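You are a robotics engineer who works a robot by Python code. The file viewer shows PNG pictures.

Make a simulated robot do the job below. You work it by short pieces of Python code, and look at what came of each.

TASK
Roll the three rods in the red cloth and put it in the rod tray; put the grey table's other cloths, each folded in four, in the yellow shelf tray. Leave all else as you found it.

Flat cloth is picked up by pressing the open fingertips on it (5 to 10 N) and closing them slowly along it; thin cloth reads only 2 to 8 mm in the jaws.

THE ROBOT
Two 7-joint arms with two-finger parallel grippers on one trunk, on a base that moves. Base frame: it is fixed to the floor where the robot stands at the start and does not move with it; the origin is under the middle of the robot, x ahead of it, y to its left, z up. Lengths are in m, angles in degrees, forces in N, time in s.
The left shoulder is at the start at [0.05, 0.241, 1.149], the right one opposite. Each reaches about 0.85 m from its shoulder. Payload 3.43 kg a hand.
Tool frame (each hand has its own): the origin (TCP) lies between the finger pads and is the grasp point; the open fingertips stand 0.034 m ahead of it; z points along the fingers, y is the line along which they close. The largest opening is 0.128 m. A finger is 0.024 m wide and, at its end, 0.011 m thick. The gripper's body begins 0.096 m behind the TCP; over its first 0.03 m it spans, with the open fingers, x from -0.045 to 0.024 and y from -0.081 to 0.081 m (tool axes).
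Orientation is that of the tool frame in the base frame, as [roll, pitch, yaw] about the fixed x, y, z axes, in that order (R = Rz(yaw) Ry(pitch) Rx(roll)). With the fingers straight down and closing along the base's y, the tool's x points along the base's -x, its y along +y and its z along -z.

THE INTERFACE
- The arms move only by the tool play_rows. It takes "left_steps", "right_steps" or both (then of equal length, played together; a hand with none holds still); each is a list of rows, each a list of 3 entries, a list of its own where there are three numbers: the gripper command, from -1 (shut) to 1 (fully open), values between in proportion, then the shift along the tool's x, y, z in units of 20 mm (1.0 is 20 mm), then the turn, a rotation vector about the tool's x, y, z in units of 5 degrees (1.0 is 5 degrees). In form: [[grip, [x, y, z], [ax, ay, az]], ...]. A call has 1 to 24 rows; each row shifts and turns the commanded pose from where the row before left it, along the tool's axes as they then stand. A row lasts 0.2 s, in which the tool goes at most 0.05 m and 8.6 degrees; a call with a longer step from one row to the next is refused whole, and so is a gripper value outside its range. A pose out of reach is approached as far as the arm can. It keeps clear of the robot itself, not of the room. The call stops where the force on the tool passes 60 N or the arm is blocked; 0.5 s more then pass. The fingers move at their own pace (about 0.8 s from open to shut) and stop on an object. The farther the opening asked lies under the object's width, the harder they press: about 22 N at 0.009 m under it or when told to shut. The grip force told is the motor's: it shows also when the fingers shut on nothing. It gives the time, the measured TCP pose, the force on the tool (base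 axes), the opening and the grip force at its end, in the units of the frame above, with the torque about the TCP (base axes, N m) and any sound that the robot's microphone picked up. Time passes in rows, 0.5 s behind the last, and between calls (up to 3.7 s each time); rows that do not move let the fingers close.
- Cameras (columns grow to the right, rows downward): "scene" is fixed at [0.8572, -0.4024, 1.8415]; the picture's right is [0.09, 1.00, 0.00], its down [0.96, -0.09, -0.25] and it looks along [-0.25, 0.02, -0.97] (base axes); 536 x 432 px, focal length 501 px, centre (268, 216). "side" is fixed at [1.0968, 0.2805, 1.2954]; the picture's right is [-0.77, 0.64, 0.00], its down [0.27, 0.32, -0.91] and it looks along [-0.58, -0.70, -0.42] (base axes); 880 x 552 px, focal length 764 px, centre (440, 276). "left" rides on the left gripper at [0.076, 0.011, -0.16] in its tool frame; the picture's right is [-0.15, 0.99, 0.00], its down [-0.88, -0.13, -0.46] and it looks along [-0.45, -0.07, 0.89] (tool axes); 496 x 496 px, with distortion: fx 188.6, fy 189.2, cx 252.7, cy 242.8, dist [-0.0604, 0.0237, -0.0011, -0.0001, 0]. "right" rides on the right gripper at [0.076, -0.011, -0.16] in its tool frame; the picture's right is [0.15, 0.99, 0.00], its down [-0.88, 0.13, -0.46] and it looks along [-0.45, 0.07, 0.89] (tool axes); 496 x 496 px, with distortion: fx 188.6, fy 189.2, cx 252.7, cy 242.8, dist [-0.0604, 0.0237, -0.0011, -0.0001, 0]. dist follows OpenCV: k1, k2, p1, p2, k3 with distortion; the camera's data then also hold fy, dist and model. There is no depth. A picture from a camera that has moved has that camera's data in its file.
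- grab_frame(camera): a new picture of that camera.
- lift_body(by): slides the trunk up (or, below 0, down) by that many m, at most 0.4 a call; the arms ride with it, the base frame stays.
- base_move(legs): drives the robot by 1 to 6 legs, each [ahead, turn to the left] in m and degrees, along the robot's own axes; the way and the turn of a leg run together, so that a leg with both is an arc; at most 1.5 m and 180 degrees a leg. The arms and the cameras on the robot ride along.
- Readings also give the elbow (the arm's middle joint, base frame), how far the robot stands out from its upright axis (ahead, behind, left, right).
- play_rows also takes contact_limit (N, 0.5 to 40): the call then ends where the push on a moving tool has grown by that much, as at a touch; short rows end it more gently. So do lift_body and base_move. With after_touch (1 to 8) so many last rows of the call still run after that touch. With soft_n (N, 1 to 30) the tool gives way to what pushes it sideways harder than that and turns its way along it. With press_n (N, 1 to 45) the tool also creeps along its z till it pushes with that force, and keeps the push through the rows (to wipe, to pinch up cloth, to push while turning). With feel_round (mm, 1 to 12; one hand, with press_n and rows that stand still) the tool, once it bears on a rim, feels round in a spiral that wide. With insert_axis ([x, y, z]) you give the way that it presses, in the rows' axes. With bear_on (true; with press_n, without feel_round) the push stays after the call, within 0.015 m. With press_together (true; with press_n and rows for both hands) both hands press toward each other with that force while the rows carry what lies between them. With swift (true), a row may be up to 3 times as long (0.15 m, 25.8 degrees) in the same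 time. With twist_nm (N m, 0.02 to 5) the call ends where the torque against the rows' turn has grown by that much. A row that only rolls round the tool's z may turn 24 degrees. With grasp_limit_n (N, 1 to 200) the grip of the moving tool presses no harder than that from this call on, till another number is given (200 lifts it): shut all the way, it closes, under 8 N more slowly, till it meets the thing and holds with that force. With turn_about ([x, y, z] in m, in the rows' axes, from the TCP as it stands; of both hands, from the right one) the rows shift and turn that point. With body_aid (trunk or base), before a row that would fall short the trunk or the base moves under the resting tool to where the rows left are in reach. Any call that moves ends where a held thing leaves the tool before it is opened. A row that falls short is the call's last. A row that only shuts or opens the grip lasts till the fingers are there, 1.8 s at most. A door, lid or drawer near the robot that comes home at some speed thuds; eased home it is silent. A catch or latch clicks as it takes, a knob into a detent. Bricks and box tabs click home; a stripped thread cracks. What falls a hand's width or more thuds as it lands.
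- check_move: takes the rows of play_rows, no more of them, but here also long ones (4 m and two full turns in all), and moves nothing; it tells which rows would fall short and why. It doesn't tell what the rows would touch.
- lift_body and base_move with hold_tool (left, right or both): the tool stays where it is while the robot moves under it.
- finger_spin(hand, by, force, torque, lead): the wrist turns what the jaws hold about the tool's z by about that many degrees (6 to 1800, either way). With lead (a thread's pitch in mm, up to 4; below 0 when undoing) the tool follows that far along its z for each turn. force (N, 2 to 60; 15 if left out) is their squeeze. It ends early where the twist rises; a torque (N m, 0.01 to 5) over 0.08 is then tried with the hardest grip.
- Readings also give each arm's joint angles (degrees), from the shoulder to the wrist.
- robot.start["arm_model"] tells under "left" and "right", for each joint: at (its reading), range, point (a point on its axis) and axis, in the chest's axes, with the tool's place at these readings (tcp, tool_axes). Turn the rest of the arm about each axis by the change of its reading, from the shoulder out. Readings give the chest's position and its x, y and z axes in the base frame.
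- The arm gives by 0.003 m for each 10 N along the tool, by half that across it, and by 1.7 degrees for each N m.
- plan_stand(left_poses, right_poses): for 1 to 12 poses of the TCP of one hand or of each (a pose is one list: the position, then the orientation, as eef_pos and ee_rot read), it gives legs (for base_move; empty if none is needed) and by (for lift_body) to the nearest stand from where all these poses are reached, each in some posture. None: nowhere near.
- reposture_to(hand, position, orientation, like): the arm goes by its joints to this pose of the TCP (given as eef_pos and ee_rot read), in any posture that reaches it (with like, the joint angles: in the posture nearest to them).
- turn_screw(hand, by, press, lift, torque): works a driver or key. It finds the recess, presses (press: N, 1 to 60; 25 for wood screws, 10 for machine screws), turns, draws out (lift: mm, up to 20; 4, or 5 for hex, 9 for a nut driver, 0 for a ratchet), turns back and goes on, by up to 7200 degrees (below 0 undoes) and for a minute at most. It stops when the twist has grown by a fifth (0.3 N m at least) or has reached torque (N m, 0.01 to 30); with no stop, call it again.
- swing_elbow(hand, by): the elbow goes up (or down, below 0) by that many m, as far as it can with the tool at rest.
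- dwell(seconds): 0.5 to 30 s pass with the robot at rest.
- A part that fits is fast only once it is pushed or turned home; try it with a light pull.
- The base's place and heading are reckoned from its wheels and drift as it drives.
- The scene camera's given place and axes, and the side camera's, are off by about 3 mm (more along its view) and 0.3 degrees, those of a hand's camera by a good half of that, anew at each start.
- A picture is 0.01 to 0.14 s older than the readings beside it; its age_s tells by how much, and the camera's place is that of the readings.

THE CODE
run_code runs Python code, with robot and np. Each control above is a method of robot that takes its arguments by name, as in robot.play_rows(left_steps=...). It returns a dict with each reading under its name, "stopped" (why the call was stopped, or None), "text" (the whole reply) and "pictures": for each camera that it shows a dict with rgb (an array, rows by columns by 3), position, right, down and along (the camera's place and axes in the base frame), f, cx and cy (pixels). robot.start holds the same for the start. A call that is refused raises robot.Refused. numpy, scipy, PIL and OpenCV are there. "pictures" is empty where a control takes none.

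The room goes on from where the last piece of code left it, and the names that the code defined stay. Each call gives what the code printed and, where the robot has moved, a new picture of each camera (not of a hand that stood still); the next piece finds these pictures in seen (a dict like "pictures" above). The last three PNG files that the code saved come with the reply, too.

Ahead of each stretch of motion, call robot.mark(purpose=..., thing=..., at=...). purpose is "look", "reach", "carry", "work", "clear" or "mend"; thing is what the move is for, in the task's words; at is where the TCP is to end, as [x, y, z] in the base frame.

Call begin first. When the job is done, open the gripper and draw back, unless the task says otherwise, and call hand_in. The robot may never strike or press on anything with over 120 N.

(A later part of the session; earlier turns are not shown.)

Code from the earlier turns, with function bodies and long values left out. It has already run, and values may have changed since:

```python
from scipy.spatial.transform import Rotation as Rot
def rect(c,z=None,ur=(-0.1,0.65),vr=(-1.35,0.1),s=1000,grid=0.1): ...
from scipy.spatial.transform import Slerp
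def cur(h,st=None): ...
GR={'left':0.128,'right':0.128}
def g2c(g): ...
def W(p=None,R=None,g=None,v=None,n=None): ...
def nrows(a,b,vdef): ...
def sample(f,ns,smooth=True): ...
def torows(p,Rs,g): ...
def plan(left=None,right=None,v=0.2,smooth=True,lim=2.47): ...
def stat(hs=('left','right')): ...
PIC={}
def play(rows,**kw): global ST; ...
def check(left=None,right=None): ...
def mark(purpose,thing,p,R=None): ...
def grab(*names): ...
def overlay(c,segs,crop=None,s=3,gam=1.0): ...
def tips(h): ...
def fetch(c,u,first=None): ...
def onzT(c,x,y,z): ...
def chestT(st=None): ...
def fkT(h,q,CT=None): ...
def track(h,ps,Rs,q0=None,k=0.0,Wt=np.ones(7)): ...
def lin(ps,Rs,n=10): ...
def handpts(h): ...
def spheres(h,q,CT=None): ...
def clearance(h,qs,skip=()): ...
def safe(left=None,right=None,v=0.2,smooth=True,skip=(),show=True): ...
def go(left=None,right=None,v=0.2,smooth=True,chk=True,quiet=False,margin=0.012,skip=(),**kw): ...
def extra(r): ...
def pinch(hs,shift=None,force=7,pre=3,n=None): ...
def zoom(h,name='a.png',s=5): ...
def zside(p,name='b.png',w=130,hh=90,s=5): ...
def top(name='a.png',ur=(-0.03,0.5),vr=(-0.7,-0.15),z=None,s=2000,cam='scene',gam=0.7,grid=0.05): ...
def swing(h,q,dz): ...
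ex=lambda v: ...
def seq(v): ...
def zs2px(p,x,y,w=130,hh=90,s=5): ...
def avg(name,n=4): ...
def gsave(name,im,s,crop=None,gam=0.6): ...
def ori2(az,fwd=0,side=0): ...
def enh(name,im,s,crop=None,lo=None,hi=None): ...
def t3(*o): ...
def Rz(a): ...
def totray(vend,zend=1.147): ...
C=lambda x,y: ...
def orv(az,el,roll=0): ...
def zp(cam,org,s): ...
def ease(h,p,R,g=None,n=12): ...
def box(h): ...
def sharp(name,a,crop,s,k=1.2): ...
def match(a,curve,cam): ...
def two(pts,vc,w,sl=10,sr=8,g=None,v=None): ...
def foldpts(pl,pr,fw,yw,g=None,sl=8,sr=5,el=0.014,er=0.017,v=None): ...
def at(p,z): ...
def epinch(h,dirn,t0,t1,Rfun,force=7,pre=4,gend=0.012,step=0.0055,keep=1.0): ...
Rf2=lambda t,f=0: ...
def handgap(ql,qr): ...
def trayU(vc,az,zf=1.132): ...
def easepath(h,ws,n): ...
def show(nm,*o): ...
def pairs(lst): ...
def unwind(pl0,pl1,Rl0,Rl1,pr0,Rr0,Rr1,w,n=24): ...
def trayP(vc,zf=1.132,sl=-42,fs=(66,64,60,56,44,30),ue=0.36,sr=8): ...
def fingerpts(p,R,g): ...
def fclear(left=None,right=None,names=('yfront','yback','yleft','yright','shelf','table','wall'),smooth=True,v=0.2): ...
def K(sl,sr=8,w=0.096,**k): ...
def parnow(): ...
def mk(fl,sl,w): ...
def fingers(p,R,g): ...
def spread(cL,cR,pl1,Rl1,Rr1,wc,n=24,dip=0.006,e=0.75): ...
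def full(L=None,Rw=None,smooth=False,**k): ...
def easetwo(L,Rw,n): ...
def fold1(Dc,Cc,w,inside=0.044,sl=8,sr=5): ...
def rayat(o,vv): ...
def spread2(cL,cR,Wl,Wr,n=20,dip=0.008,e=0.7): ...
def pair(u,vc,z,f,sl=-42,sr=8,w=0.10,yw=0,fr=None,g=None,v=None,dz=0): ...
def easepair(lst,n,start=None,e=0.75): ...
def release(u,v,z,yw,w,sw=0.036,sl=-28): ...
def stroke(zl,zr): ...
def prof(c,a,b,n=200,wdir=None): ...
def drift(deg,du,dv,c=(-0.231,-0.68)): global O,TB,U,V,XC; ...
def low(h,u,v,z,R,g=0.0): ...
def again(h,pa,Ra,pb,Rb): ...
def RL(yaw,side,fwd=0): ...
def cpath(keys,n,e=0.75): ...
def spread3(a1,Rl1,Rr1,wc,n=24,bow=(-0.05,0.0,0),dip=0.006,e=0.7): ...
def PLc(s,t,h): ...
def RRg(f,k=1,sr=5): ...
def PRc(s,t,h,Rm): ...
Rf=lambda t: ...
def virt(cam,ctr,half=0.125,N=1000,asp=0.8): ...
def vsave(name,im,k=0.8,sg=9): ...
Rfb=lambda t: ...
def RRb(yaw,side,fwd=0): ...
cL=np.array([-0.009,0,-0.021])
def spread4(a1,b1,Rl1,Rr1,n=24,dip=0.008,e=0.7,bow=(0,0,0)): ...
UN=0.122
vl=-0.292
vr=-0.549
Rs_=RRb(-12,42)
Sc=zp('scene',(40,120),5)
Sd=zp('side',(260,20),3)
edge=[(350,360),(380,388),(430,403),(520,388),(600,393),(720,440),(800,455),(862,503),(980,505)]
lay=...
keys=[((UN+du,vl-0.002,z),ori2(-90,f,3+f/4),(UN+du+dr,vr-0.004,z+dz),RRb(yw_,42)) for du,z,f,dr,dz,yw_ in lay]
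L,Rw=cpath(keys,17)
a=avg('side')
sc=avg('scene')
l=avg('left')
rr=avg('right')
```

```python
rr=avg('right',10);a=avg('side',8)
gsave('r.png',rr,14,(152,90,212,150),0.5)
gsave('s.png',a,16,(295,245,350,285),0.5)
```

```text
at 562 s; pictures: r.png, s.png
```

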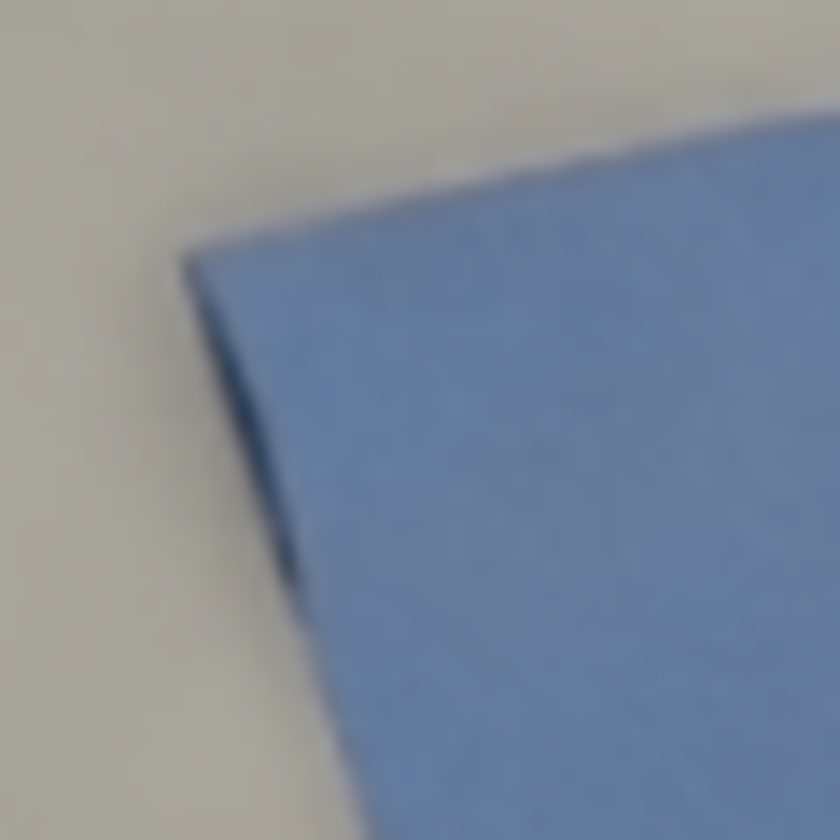

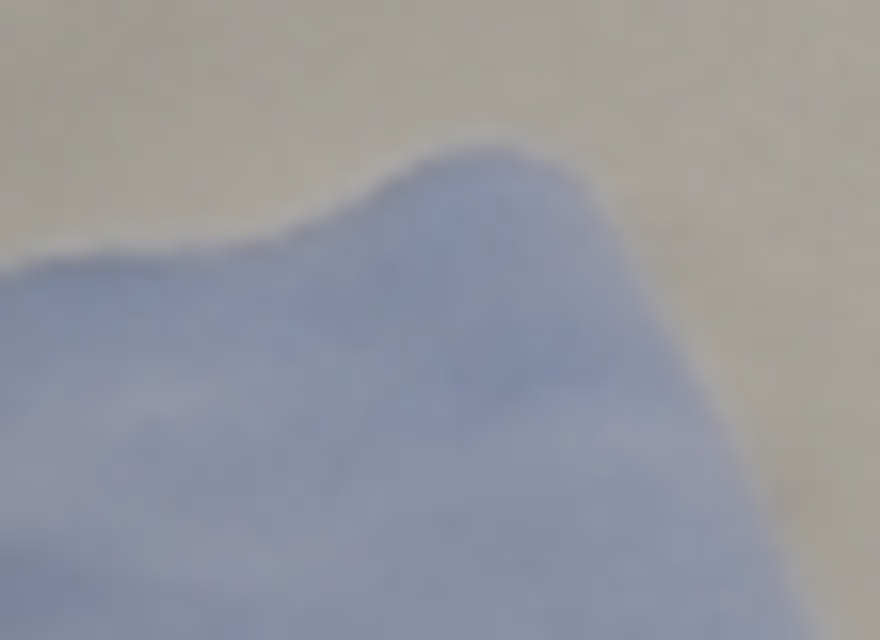

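```python
keys=[]
for (ul,zl_,f),(ur,zr,yw_) in zip([(0.228,0.915,20),(0.19,0.888,21),(0.163,0.852,20),(0.153,0.818,18)],[(0.185,0.921,-19),(0.145,0.893,-14),(0.117,0.853,-10),(0.105,0.821,-8)]):
    Rm=ori2(-90,f,8);keys.append((np.array([ul,-0.301,zl_])+Rm@cL,Rm,(ur,-0.557,zr),RRb(yw_,44)))
L,Rw=cpath(keys,15)
full(L,Rw);fclear(L,Rw,smooth=False)
mark('work','blue cloth',L[-1]['p'],L[-1]['R'])
r=go(L,Rw,smooth=False,margin=0.02)
a=avg('side');sc=avg('scene');l=avg('left');rr=avg('right')
gsave('s.png',a,4,(230,190,430,360),0.6)
gsave('t.png',np.hstack([rect(PIC[c],ur=(0.04,0.30),vr=(-0.62,-0.22),s=1900,grid=0.05) for c in ('scene','right')]),1,None,0.6)
gsave('h.png',np.hstack([l,rr]),1.5,None,0.6)
```

```text
corner distances [0.261 0.262 0.263 0.264 0.265 0.265 0.265 0.265 0.265 0.265 0.266 0.266 0.266 0.266 0.266]
left 15 rows; end q [ 101.   84. -120.  133. -122.   71.  -33.] elbow [-0.13 -0.13  1.15] {}
right 15 rows; end q [ 119.   -7. -147.  117.  137.   22.   69.] elbow [ 0.1  -0.87  1.28] {'shelf': (0.034, 0, 'hand'), 'yfront': (0.048, 0, 'hand'), 'yleft': (0.048, 0, 'hand')}
15 rows: every row is in reach
handgap 0.129
fingers {'left': {'table': (0.0155, 15)}, 'right': {'table': (0.0137, 15)}}
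left tip [ 0.1533 -0.3012  0.8176] z [ 0.31  0.14 -0.94] x [ 0.04 -0.99 -0.14] gap 0.002 gf 21.6 F [-1.1 -0.  -0.1] q [107.1, 83.4, -126.2, 132.7, -122.1, 70.6, -32.5] elb [-0.13 -0.13  1.16]
right tip [ 0.1187 -0.5573  0.8193] z [ 0.1   0.69 -0.72] x [-0.99  0.15  0.  ] gap 0.0017 gf 22.4 F [-1.6  0.9 -0.3] q [117.6, -4.5, -147.0, 117.3, 141.5, 20.6, 63.0] elb [ 0.1  -0.88  1.28]
at 565 s; pictures: scene, right, left, side, s.png, t.png, h.png
```

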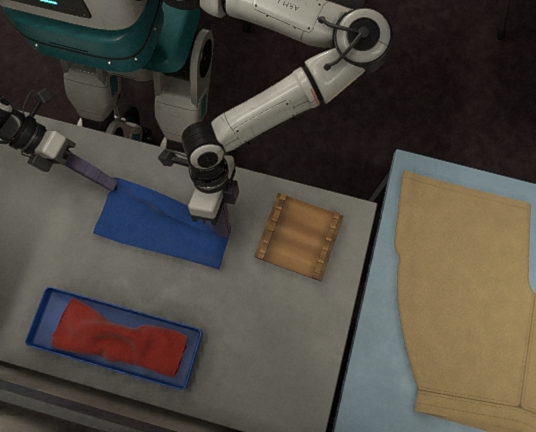

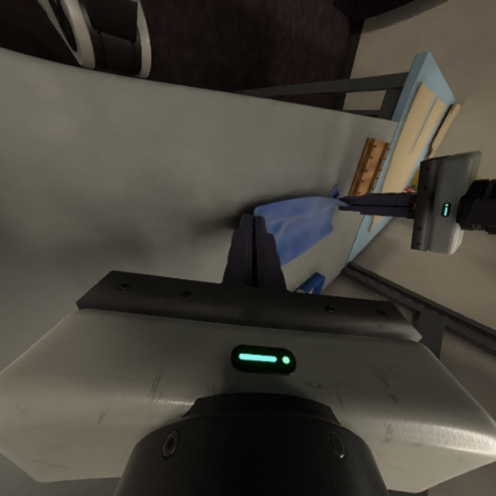

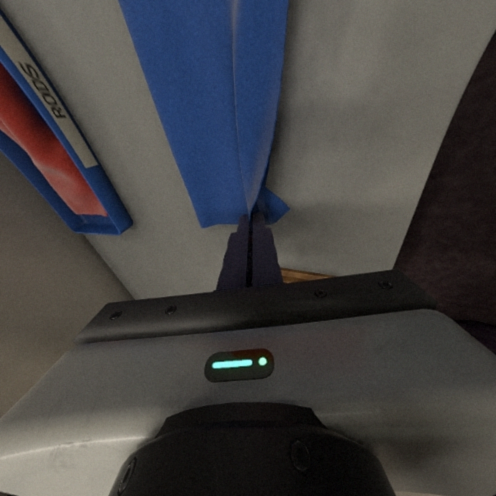

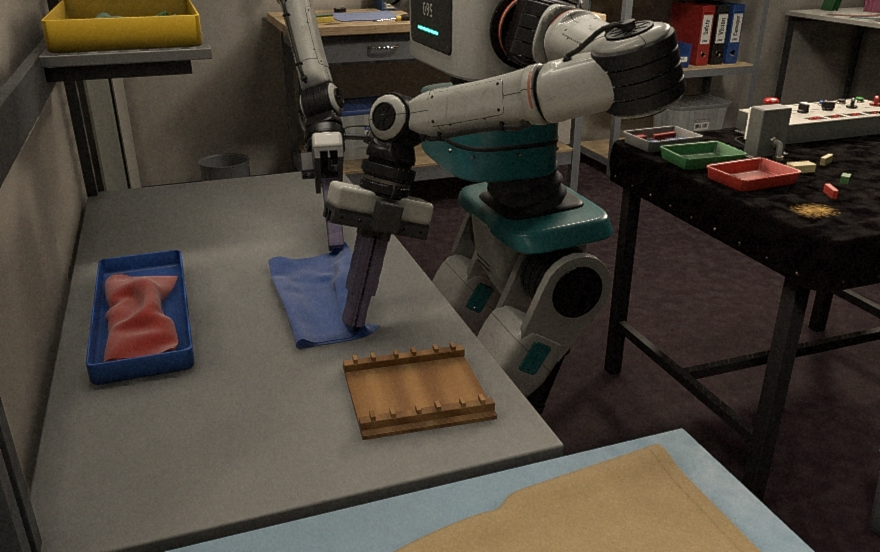

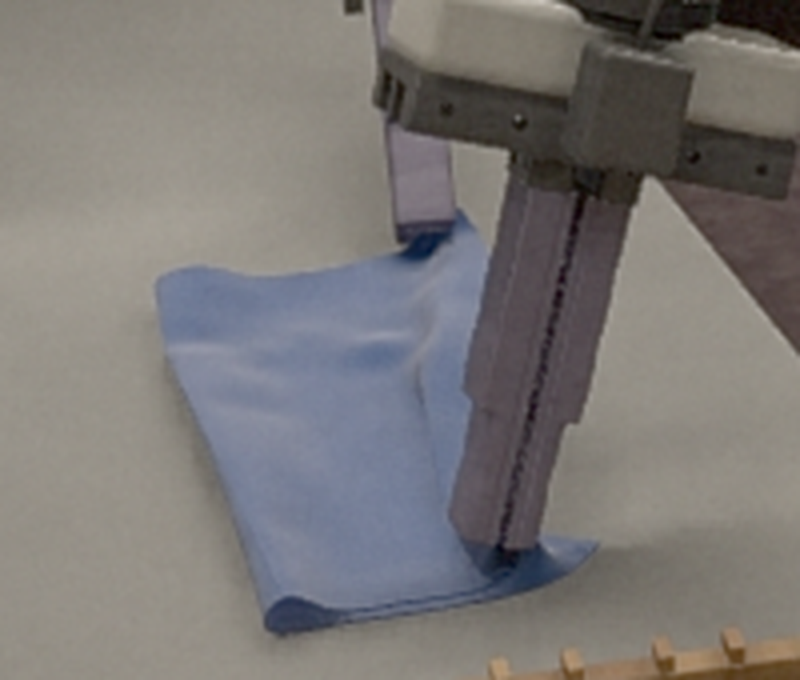

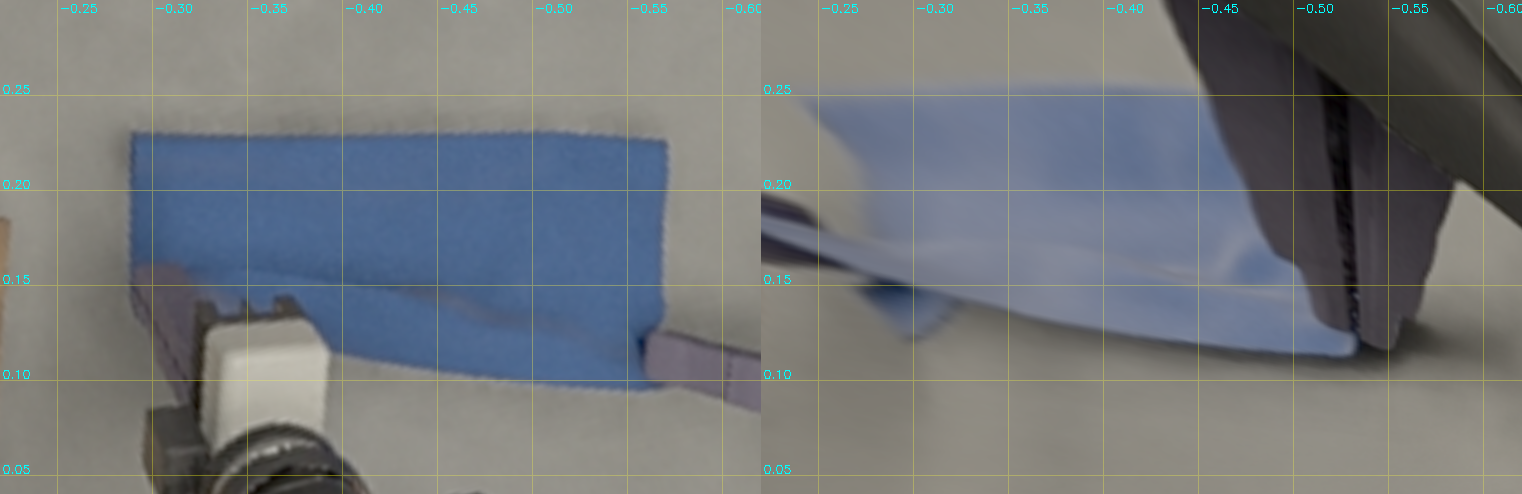

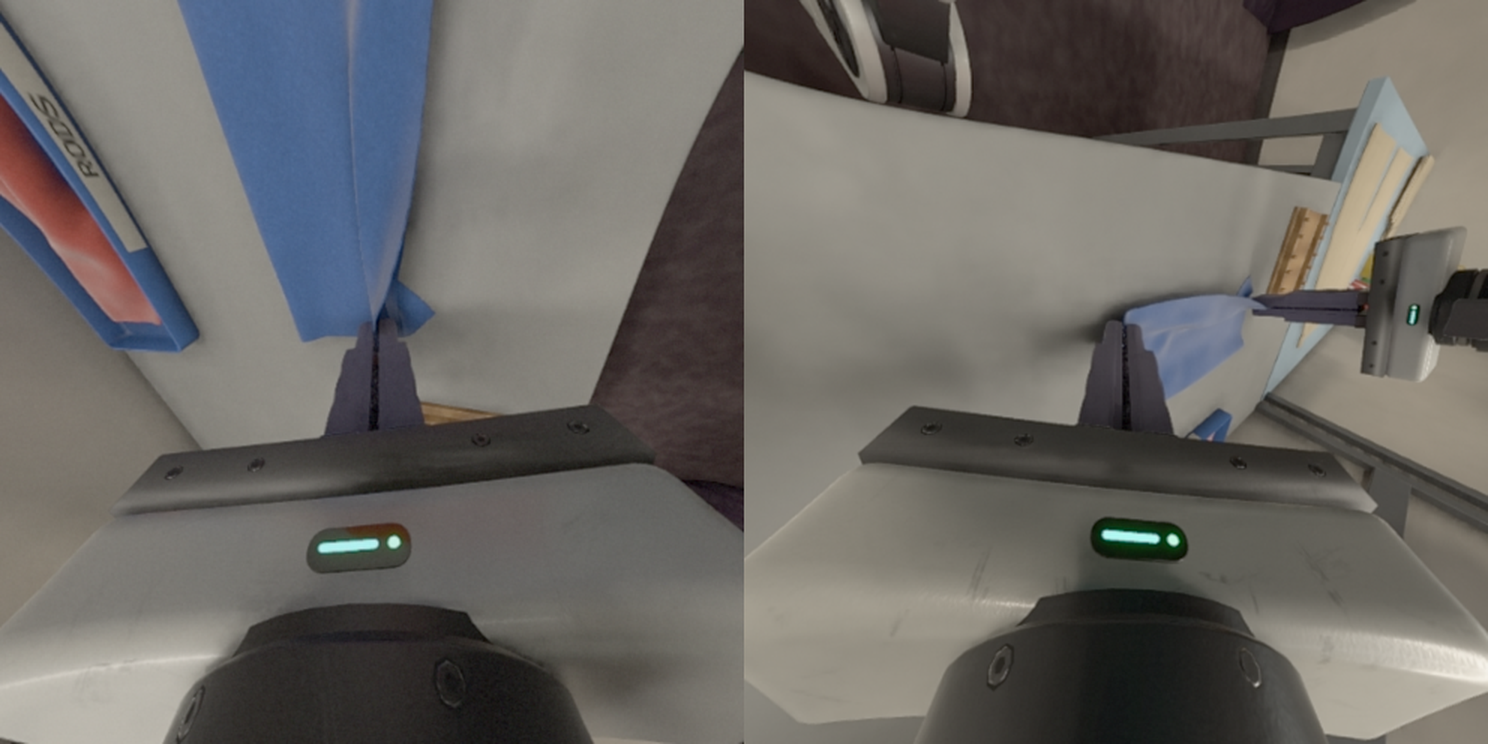

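```python
pl,Rl=cur('left');pr,Rr_=cur('right')
def Pl(du,z,dv=0): return np.array([pl[0]+du,pl[1]+dv,z])
L=[W(None,None,0.02,n=1),W(Pl(-0.002,0.8175),ori2(-90,17,8),0.02,n=1),W(Pl(-0.026,0.8155,0.001),ori2(-90,10,7),0.02,n=3),W(Pl(-0.048,0.8155,0.002),ori2(-90,4,6),0.02,n=3),W(Pl(-0.055,0.845,0.0),ori2(-90,2,4),0.022,n=2),
   W((0.125,-0.345,0.868),ori2(-90,0,0),0.026,n=3),W((0.175,-0.425,0.868),ori2(-90,-2,-4),0.031,n=4),W((0.205,-0.48,0.858),ori2(-90,-3,-4),0.032,n=4)]
Rw=[W(pr+[0,0,0.002],None,0.014,n=1),W(pr+[-0.001,-0.002,0.002],None,0.014,n=1),W(pr+[-0.005,-0.012,0.004],None,0.014,n=3),W(pr+[-0.01,-0.03,0.012],None,0.016,n=3),W(pr+[-0.008,-0.052,0.035],None,0.02,n=2)]
sl=Slerp([0,1],Rot.from_matrix([Rr_,orv(86,-25,180)]))
Rw+=[W((0.118,-0.655,0.885),sl(0.25).as_matrix(),0.028,n=3),W((0.128,-0.715,0.915),sl(0.65).as_matrix(),0.036,n=4),W((0.132,-0.755,0.93),sl(1).as_matrix(),0.04,n=4)]
full(L,Rw,smooth=True);f=fclear(L,Rw)
Rf=lambda t:Rz(-2)@ori2(-90,t,-3)
ext=[W((0.222,-0.54,0.83),Rf(-4),n=4),W((0.224,-0.55,0.8035),Rf(-4),n=3)]
safe(L+ext,None);t=check(L+ext,Rw+[W(),W()])
```

```text
left 22 rows; end q [ 100.   47. -107.  105.  -81.   77.  -34.] elbow [ 0.04 -0.22  1.18] {}
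right 22 rows; end q [ 73.  75. -93. 124. 141. -35. -78.] elbow [-0.08 -1.21  1.12] {'table': (0.059, 1, 'hand')}
22 rows: every row is in reach
handgap 0.143
fingers {'left': {'table': (0.012, 1)}, 'right': {'table': (0.0112, 1)}}
left 28 rows; end q [  92.   32. -107.   95.  -84.   73.  -31.] elbow [ 0.09 -0.29  1.16] {'shelf': (0.045, 23, 'hand'), 'bracket': (0.059, 24, 'hand')}
every row is in reach
at 565 s; pictures: scene, side
```

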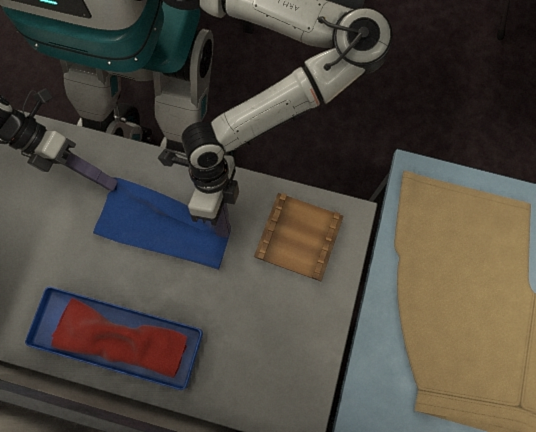

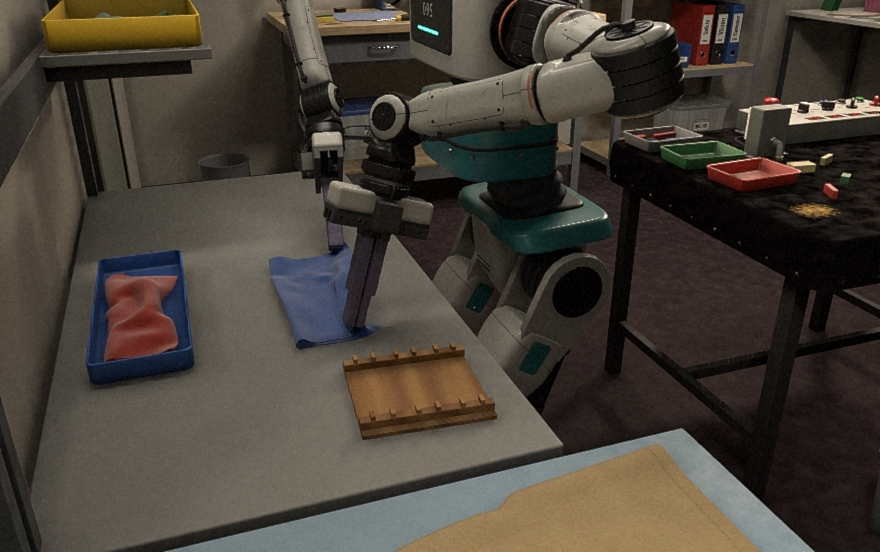

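```python
mark('clear','blue cloth',L[-1]['p'],L[-1]['R'])
r=go(L,Rw)
a=avg('side',6);sc=avg('scene',6);l=avg('left',8);rr=avg('right',8)
gsave('s.png',a,4,(230,190,430,360),0.6)
gsave('t.png',np.hstack([rect(PIC[c],ur=(0.04,0.30),vr=(-0.62,-0.24),s=2000,grid=0.05) for c in ('scene','left')]),1,None,0.6)
iR,VR=virt('right',(0.165,-0.55,0.805),half=0.10,asp=0.6);vsave('vr.png',iR,0.6,12)
```

```text
left tip [ 0.2051 -0.4795  0.8577] z [-0.05 -0.07 -1.  ] x [ 0.   -1.    0.07] gap 0.0319 gf 0.0 F [-1.   0.3  0.8] q [102.4, 46.2, -110.4, 105.6, -80.0, 75.0, -33.9] elb [ 0.04 -0.23  1.19]
right tip [ 0.1332 -0.7541  0.9311] z [ 0.06  0.9  -0.42] x [-0.03 -0.42 -0.91] gap 0.0398 gf 0.0 F [-1.2  1.  -0.6] q [79.4, 74.2, -100.1, 123.5, 143.3, -33.8, -79.5] elb [-0.08 -1.21  1.13]
at 570 s; pictures: scene, right, left, side, s.png, t.png, vr.png
```

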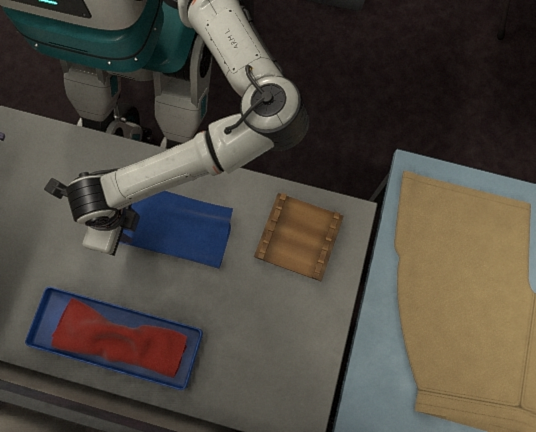

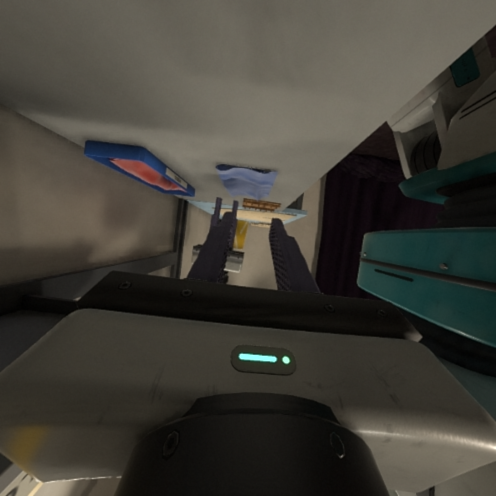

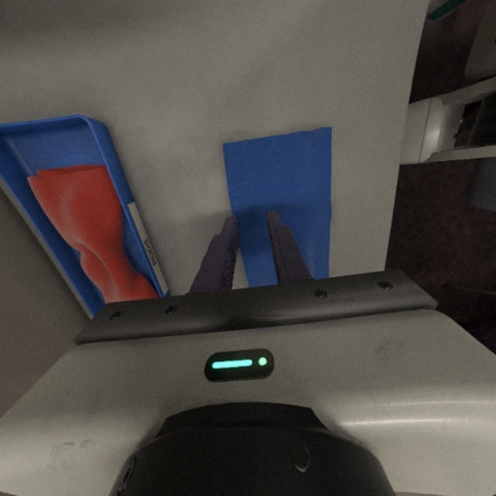

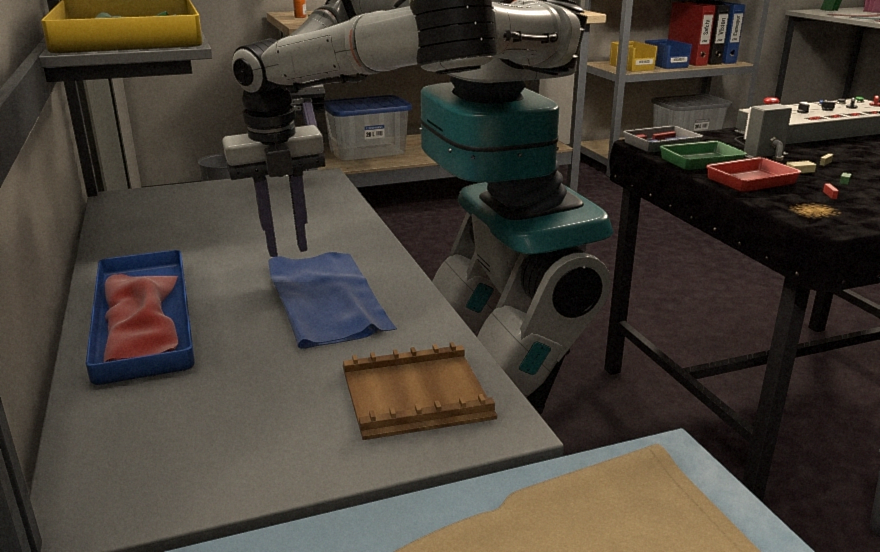

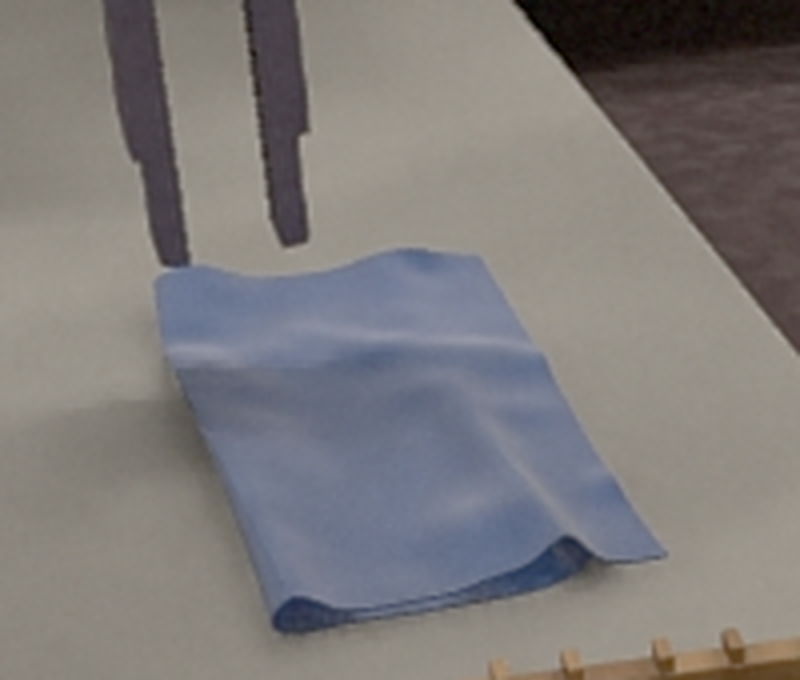

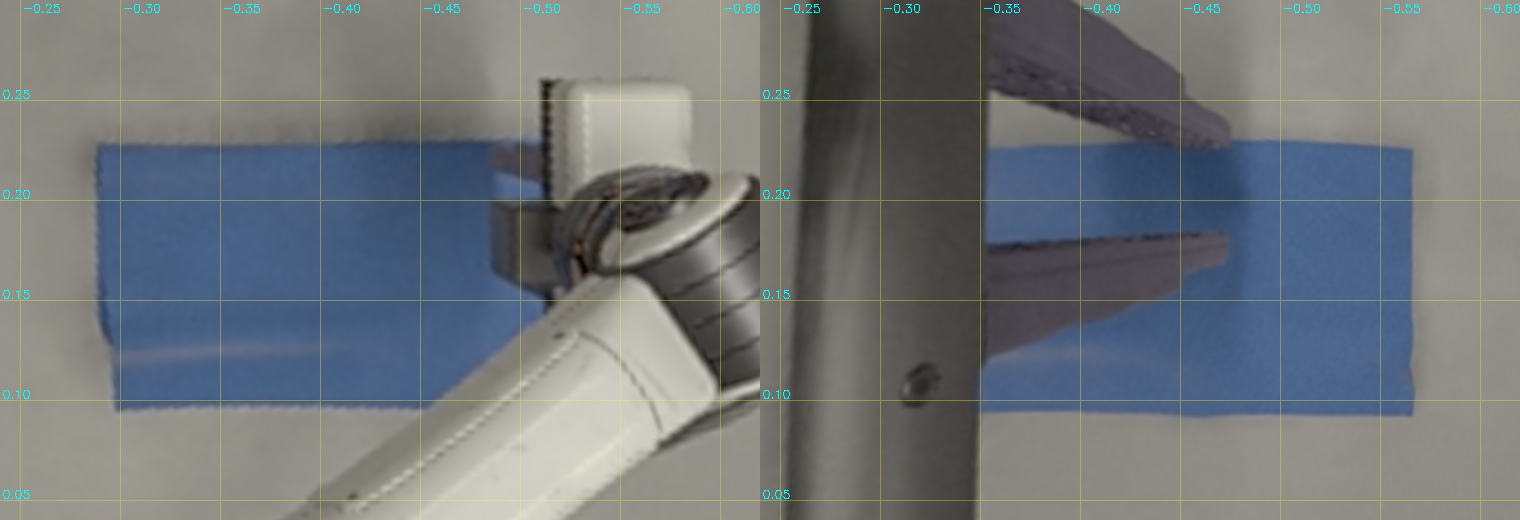

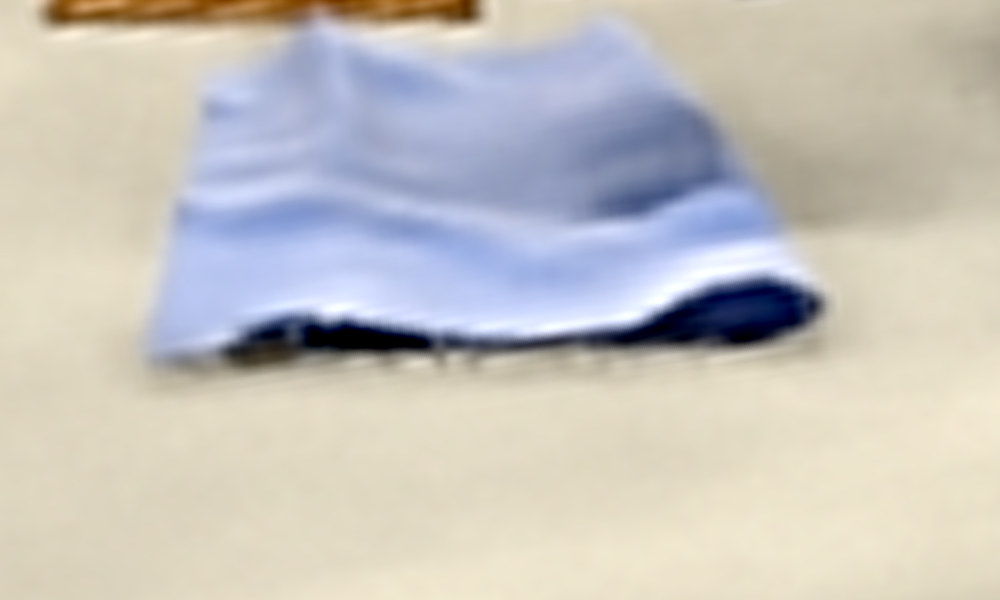

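```python
Rf=lambda t:Rz(-2.5)@ori2(-90,t,-1)
pp=np.array([0.2165,-0.552,0.8045])
L=easepath('left',[W(pp+[-0.002,0.012,0.03],Rf(-4),0.033),W(pp+[0,0.001,0.014],Rf(-4),0.033),W(pp,Rf(-4),0.033)],9)
full(L)
mark('reach','blue cloth',pp,Rf(-4))
r=go(L,smooth=False)
l=avg('left',6);rr=avg('right',8)
gsave('l.png',l,6,(190,160,340,260),0.6)
iR,VR=virt('right',(0.2,-0.555,0.81),half=0.06,asp=0.6);vsave('vr.png',iR,0.6,16)
```

```text
left 9 rows; end q [  95.   30. -110.   96.  -84.   73.  -29.] elbow [ 0.1  -0.3   1.17] {'shelf': (0.043, 6, 'hand')}
9 rows: every row is in reach
left tip [ 0.2169 -0.5522  0.8047] z [-0.07 -0.02 -1.  ] x [-0.04 -1.    0.02] gap 0.0319 gf 0.1 F [-0.4  0.2  0.9] q [96.0, 29.4, -112.1, 95.8, -82.0, 71.5, -29.1] elb [ 0.1  -0.3   1.17]
at 572 s; pictures: scene, left, side, l.png, vr.png
```

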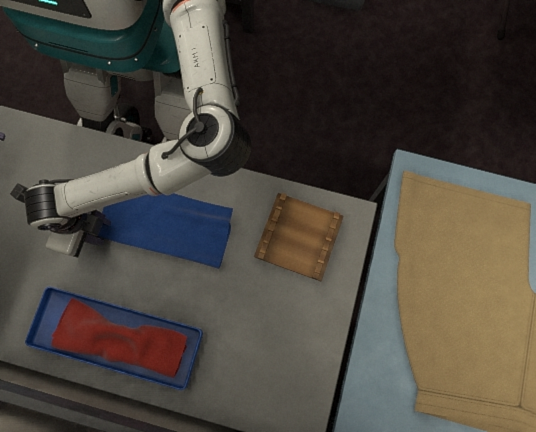

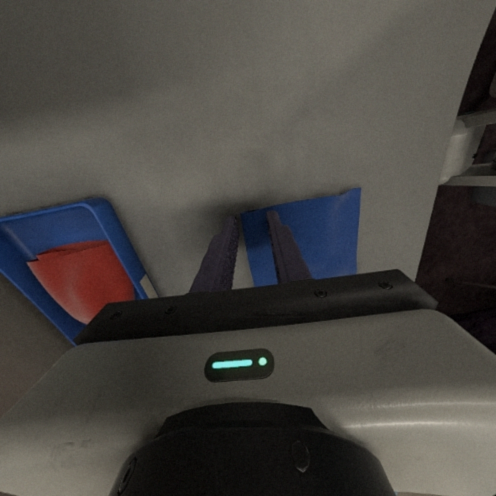

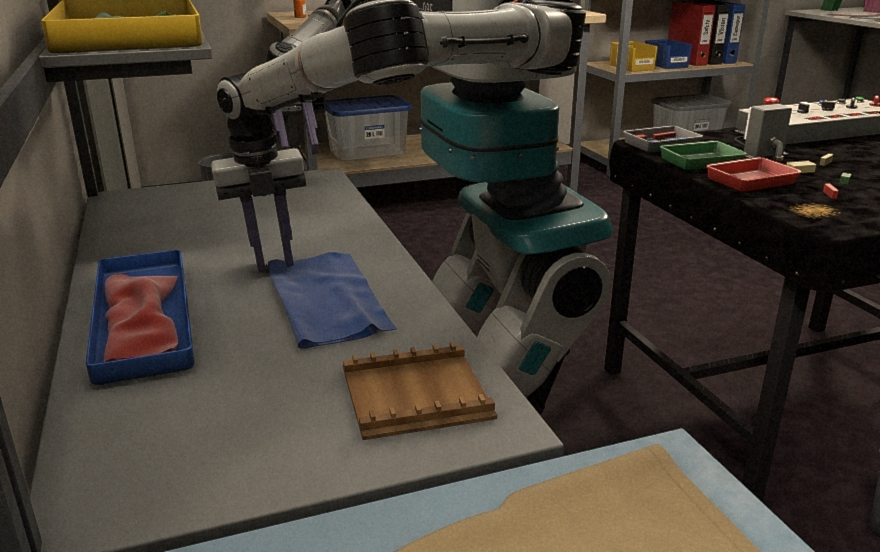

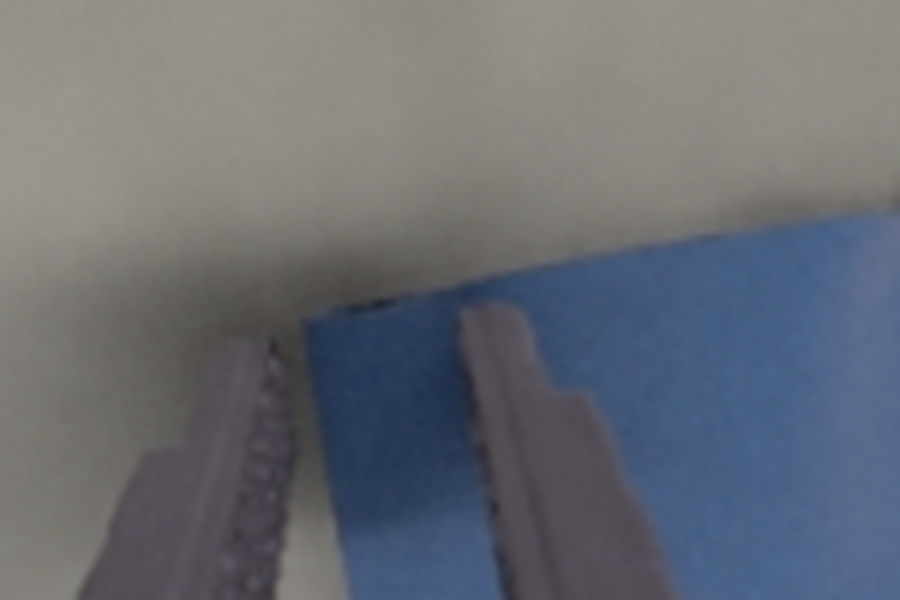

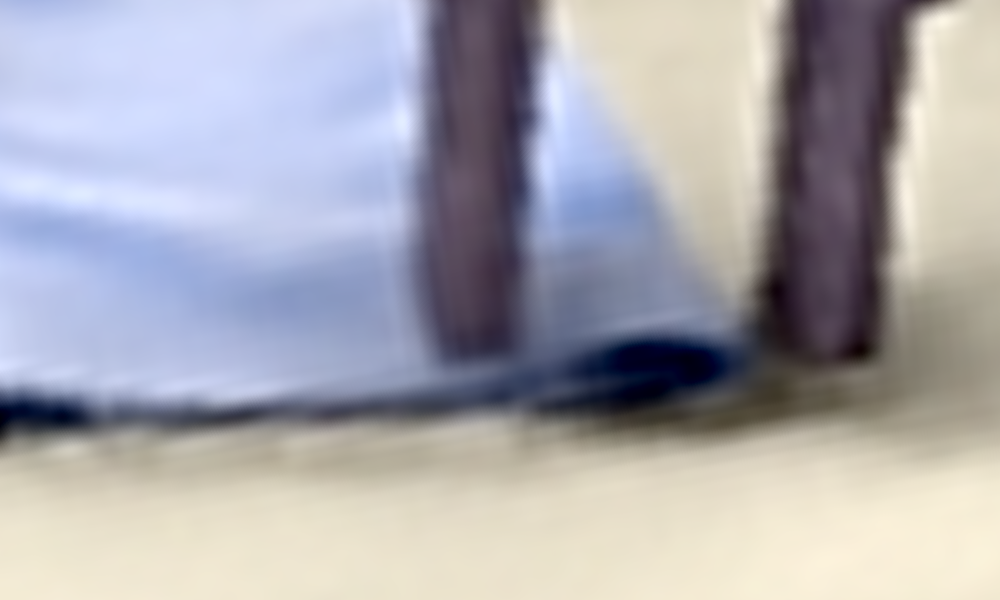

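```python
GR['left']=0.032
dn=-Rz(-2.5)[:,0]
mark('work','blue cloth',pp+0.013*dn-[0,0,0.002],Rf(-7))
r=epinch('left',dn,-4,-7,Rf,force=8,pre=3,step=0.005)
l=avg('left',6);rr=avg('right',8)
gsave('l.png',l,8,(200,170,320,250),0.6)
iR,VR=virt('right',(0.2,-0.555,0.81),half=0.06,asp=0.6);vsave('vr.png',iR,0.6,16)
```

```text
left tip [ 0.2072 -0.5524  0.8017] z [-0.11 -0.01 -0.99] x [-0.05 -1.    0.02] gap 0.0115 gf 22.1 F [ 4.7 -0.1  5.7] q [95.3, 29.1, -111.8, 95.5, -80.8, 72.6, -29.8] elb [ 0.1  -0.3   1.17]
at 575 s; pictures: scene, left, side, l.png, vr.png
```

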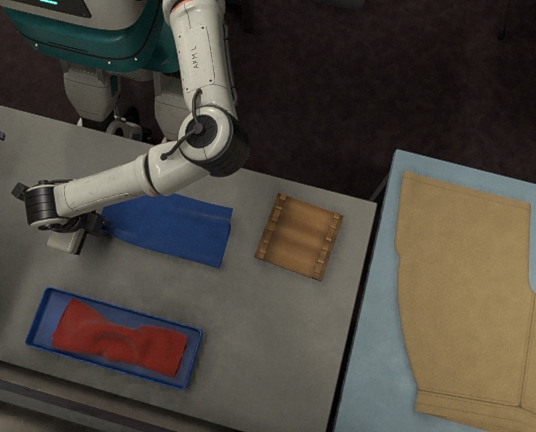

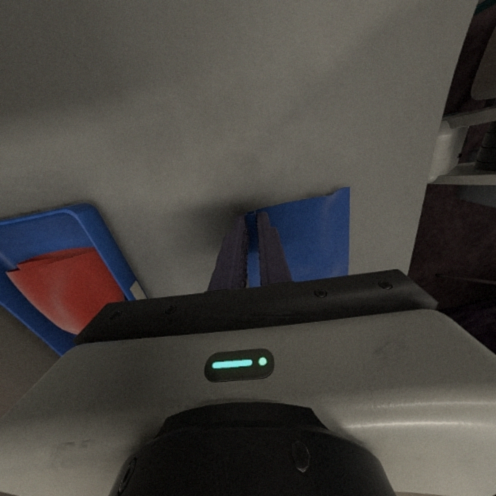

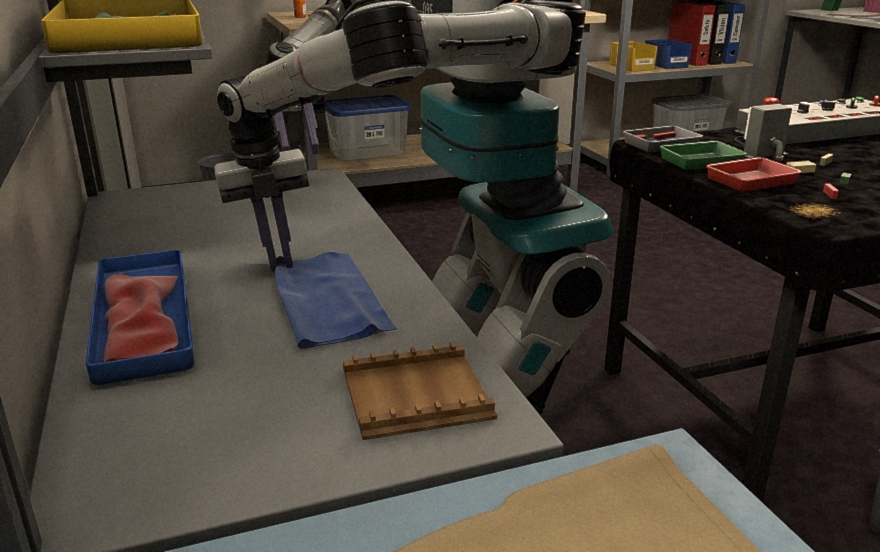

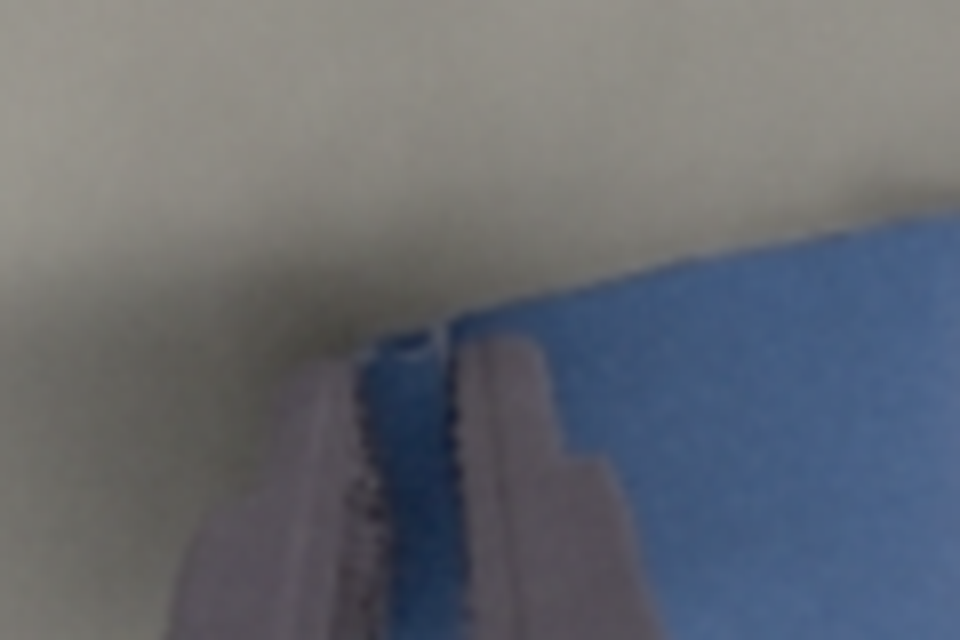

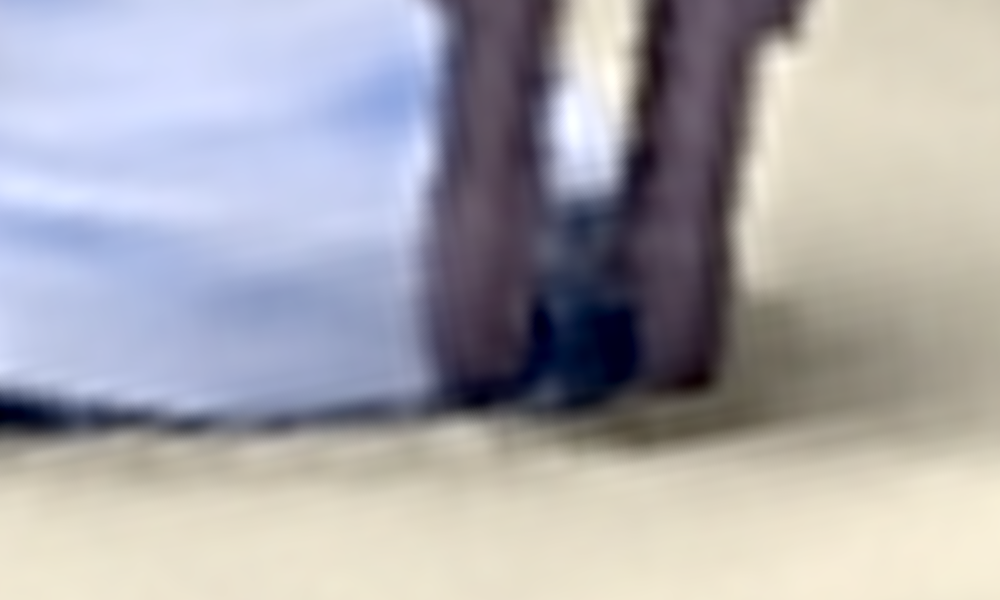

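```python
p,Rm=cur('left')
L=[W(p+[-0.001,0,0.001],Rf(-8),0.0,n=1),W(p+[-0.0025,0,0.002],Rf(-8),0.0,n=1),W(p+[-0.004,0,0.003],Rf(-8),0.0,n=1),W(p+[-0.005,0,0.004],Rf(-8),0.0,n=1),W(p+[-0.006,0.002,0.009],Rf(-7),0.0,n=1),W(p+[-0.008,0.008,0.022],Rz(-3)@ori2(-90,-6,-3),0.0,n=1),W(p+[-0.010,0.018,0.038],Rz(-4)@ori2(-90,-5,-5),0.0,n=1)]
mark('carry','blue cloth',(0.15,-0.43,1.066),Rz(-20)@ori2(-90,4,-24))
r=go(L,smooth=False)
l=avg('left',6);rr=avg('right',8);a=avg('side')
gsave('l.png',l,6,(200,160,350,260),0.6)
iR,VR=virt('right',(0.17,-0.55,0.825),half=0.09,asp=0.6);vsave('vr.png',iR,0.6,12)
gsave('s.png',a,4,(230,190,430,360),0.6)
```

```text
left tip [ 0.1934 -0.5339  0.8361] z [-0.11 -0.08 -0.99] x [-0.06 -0.99  0.09] gap 0.0112 gf 20.8 F [-1.  -1.9  0.3] q [98.4, 37.6, -109.4, 102.7, -78.6, 73.4, -32.8] elb [ 0.07 -0.26  1.18]
at 577 s; pictures: scene, left, side, l.png, vr.png, s.png
```

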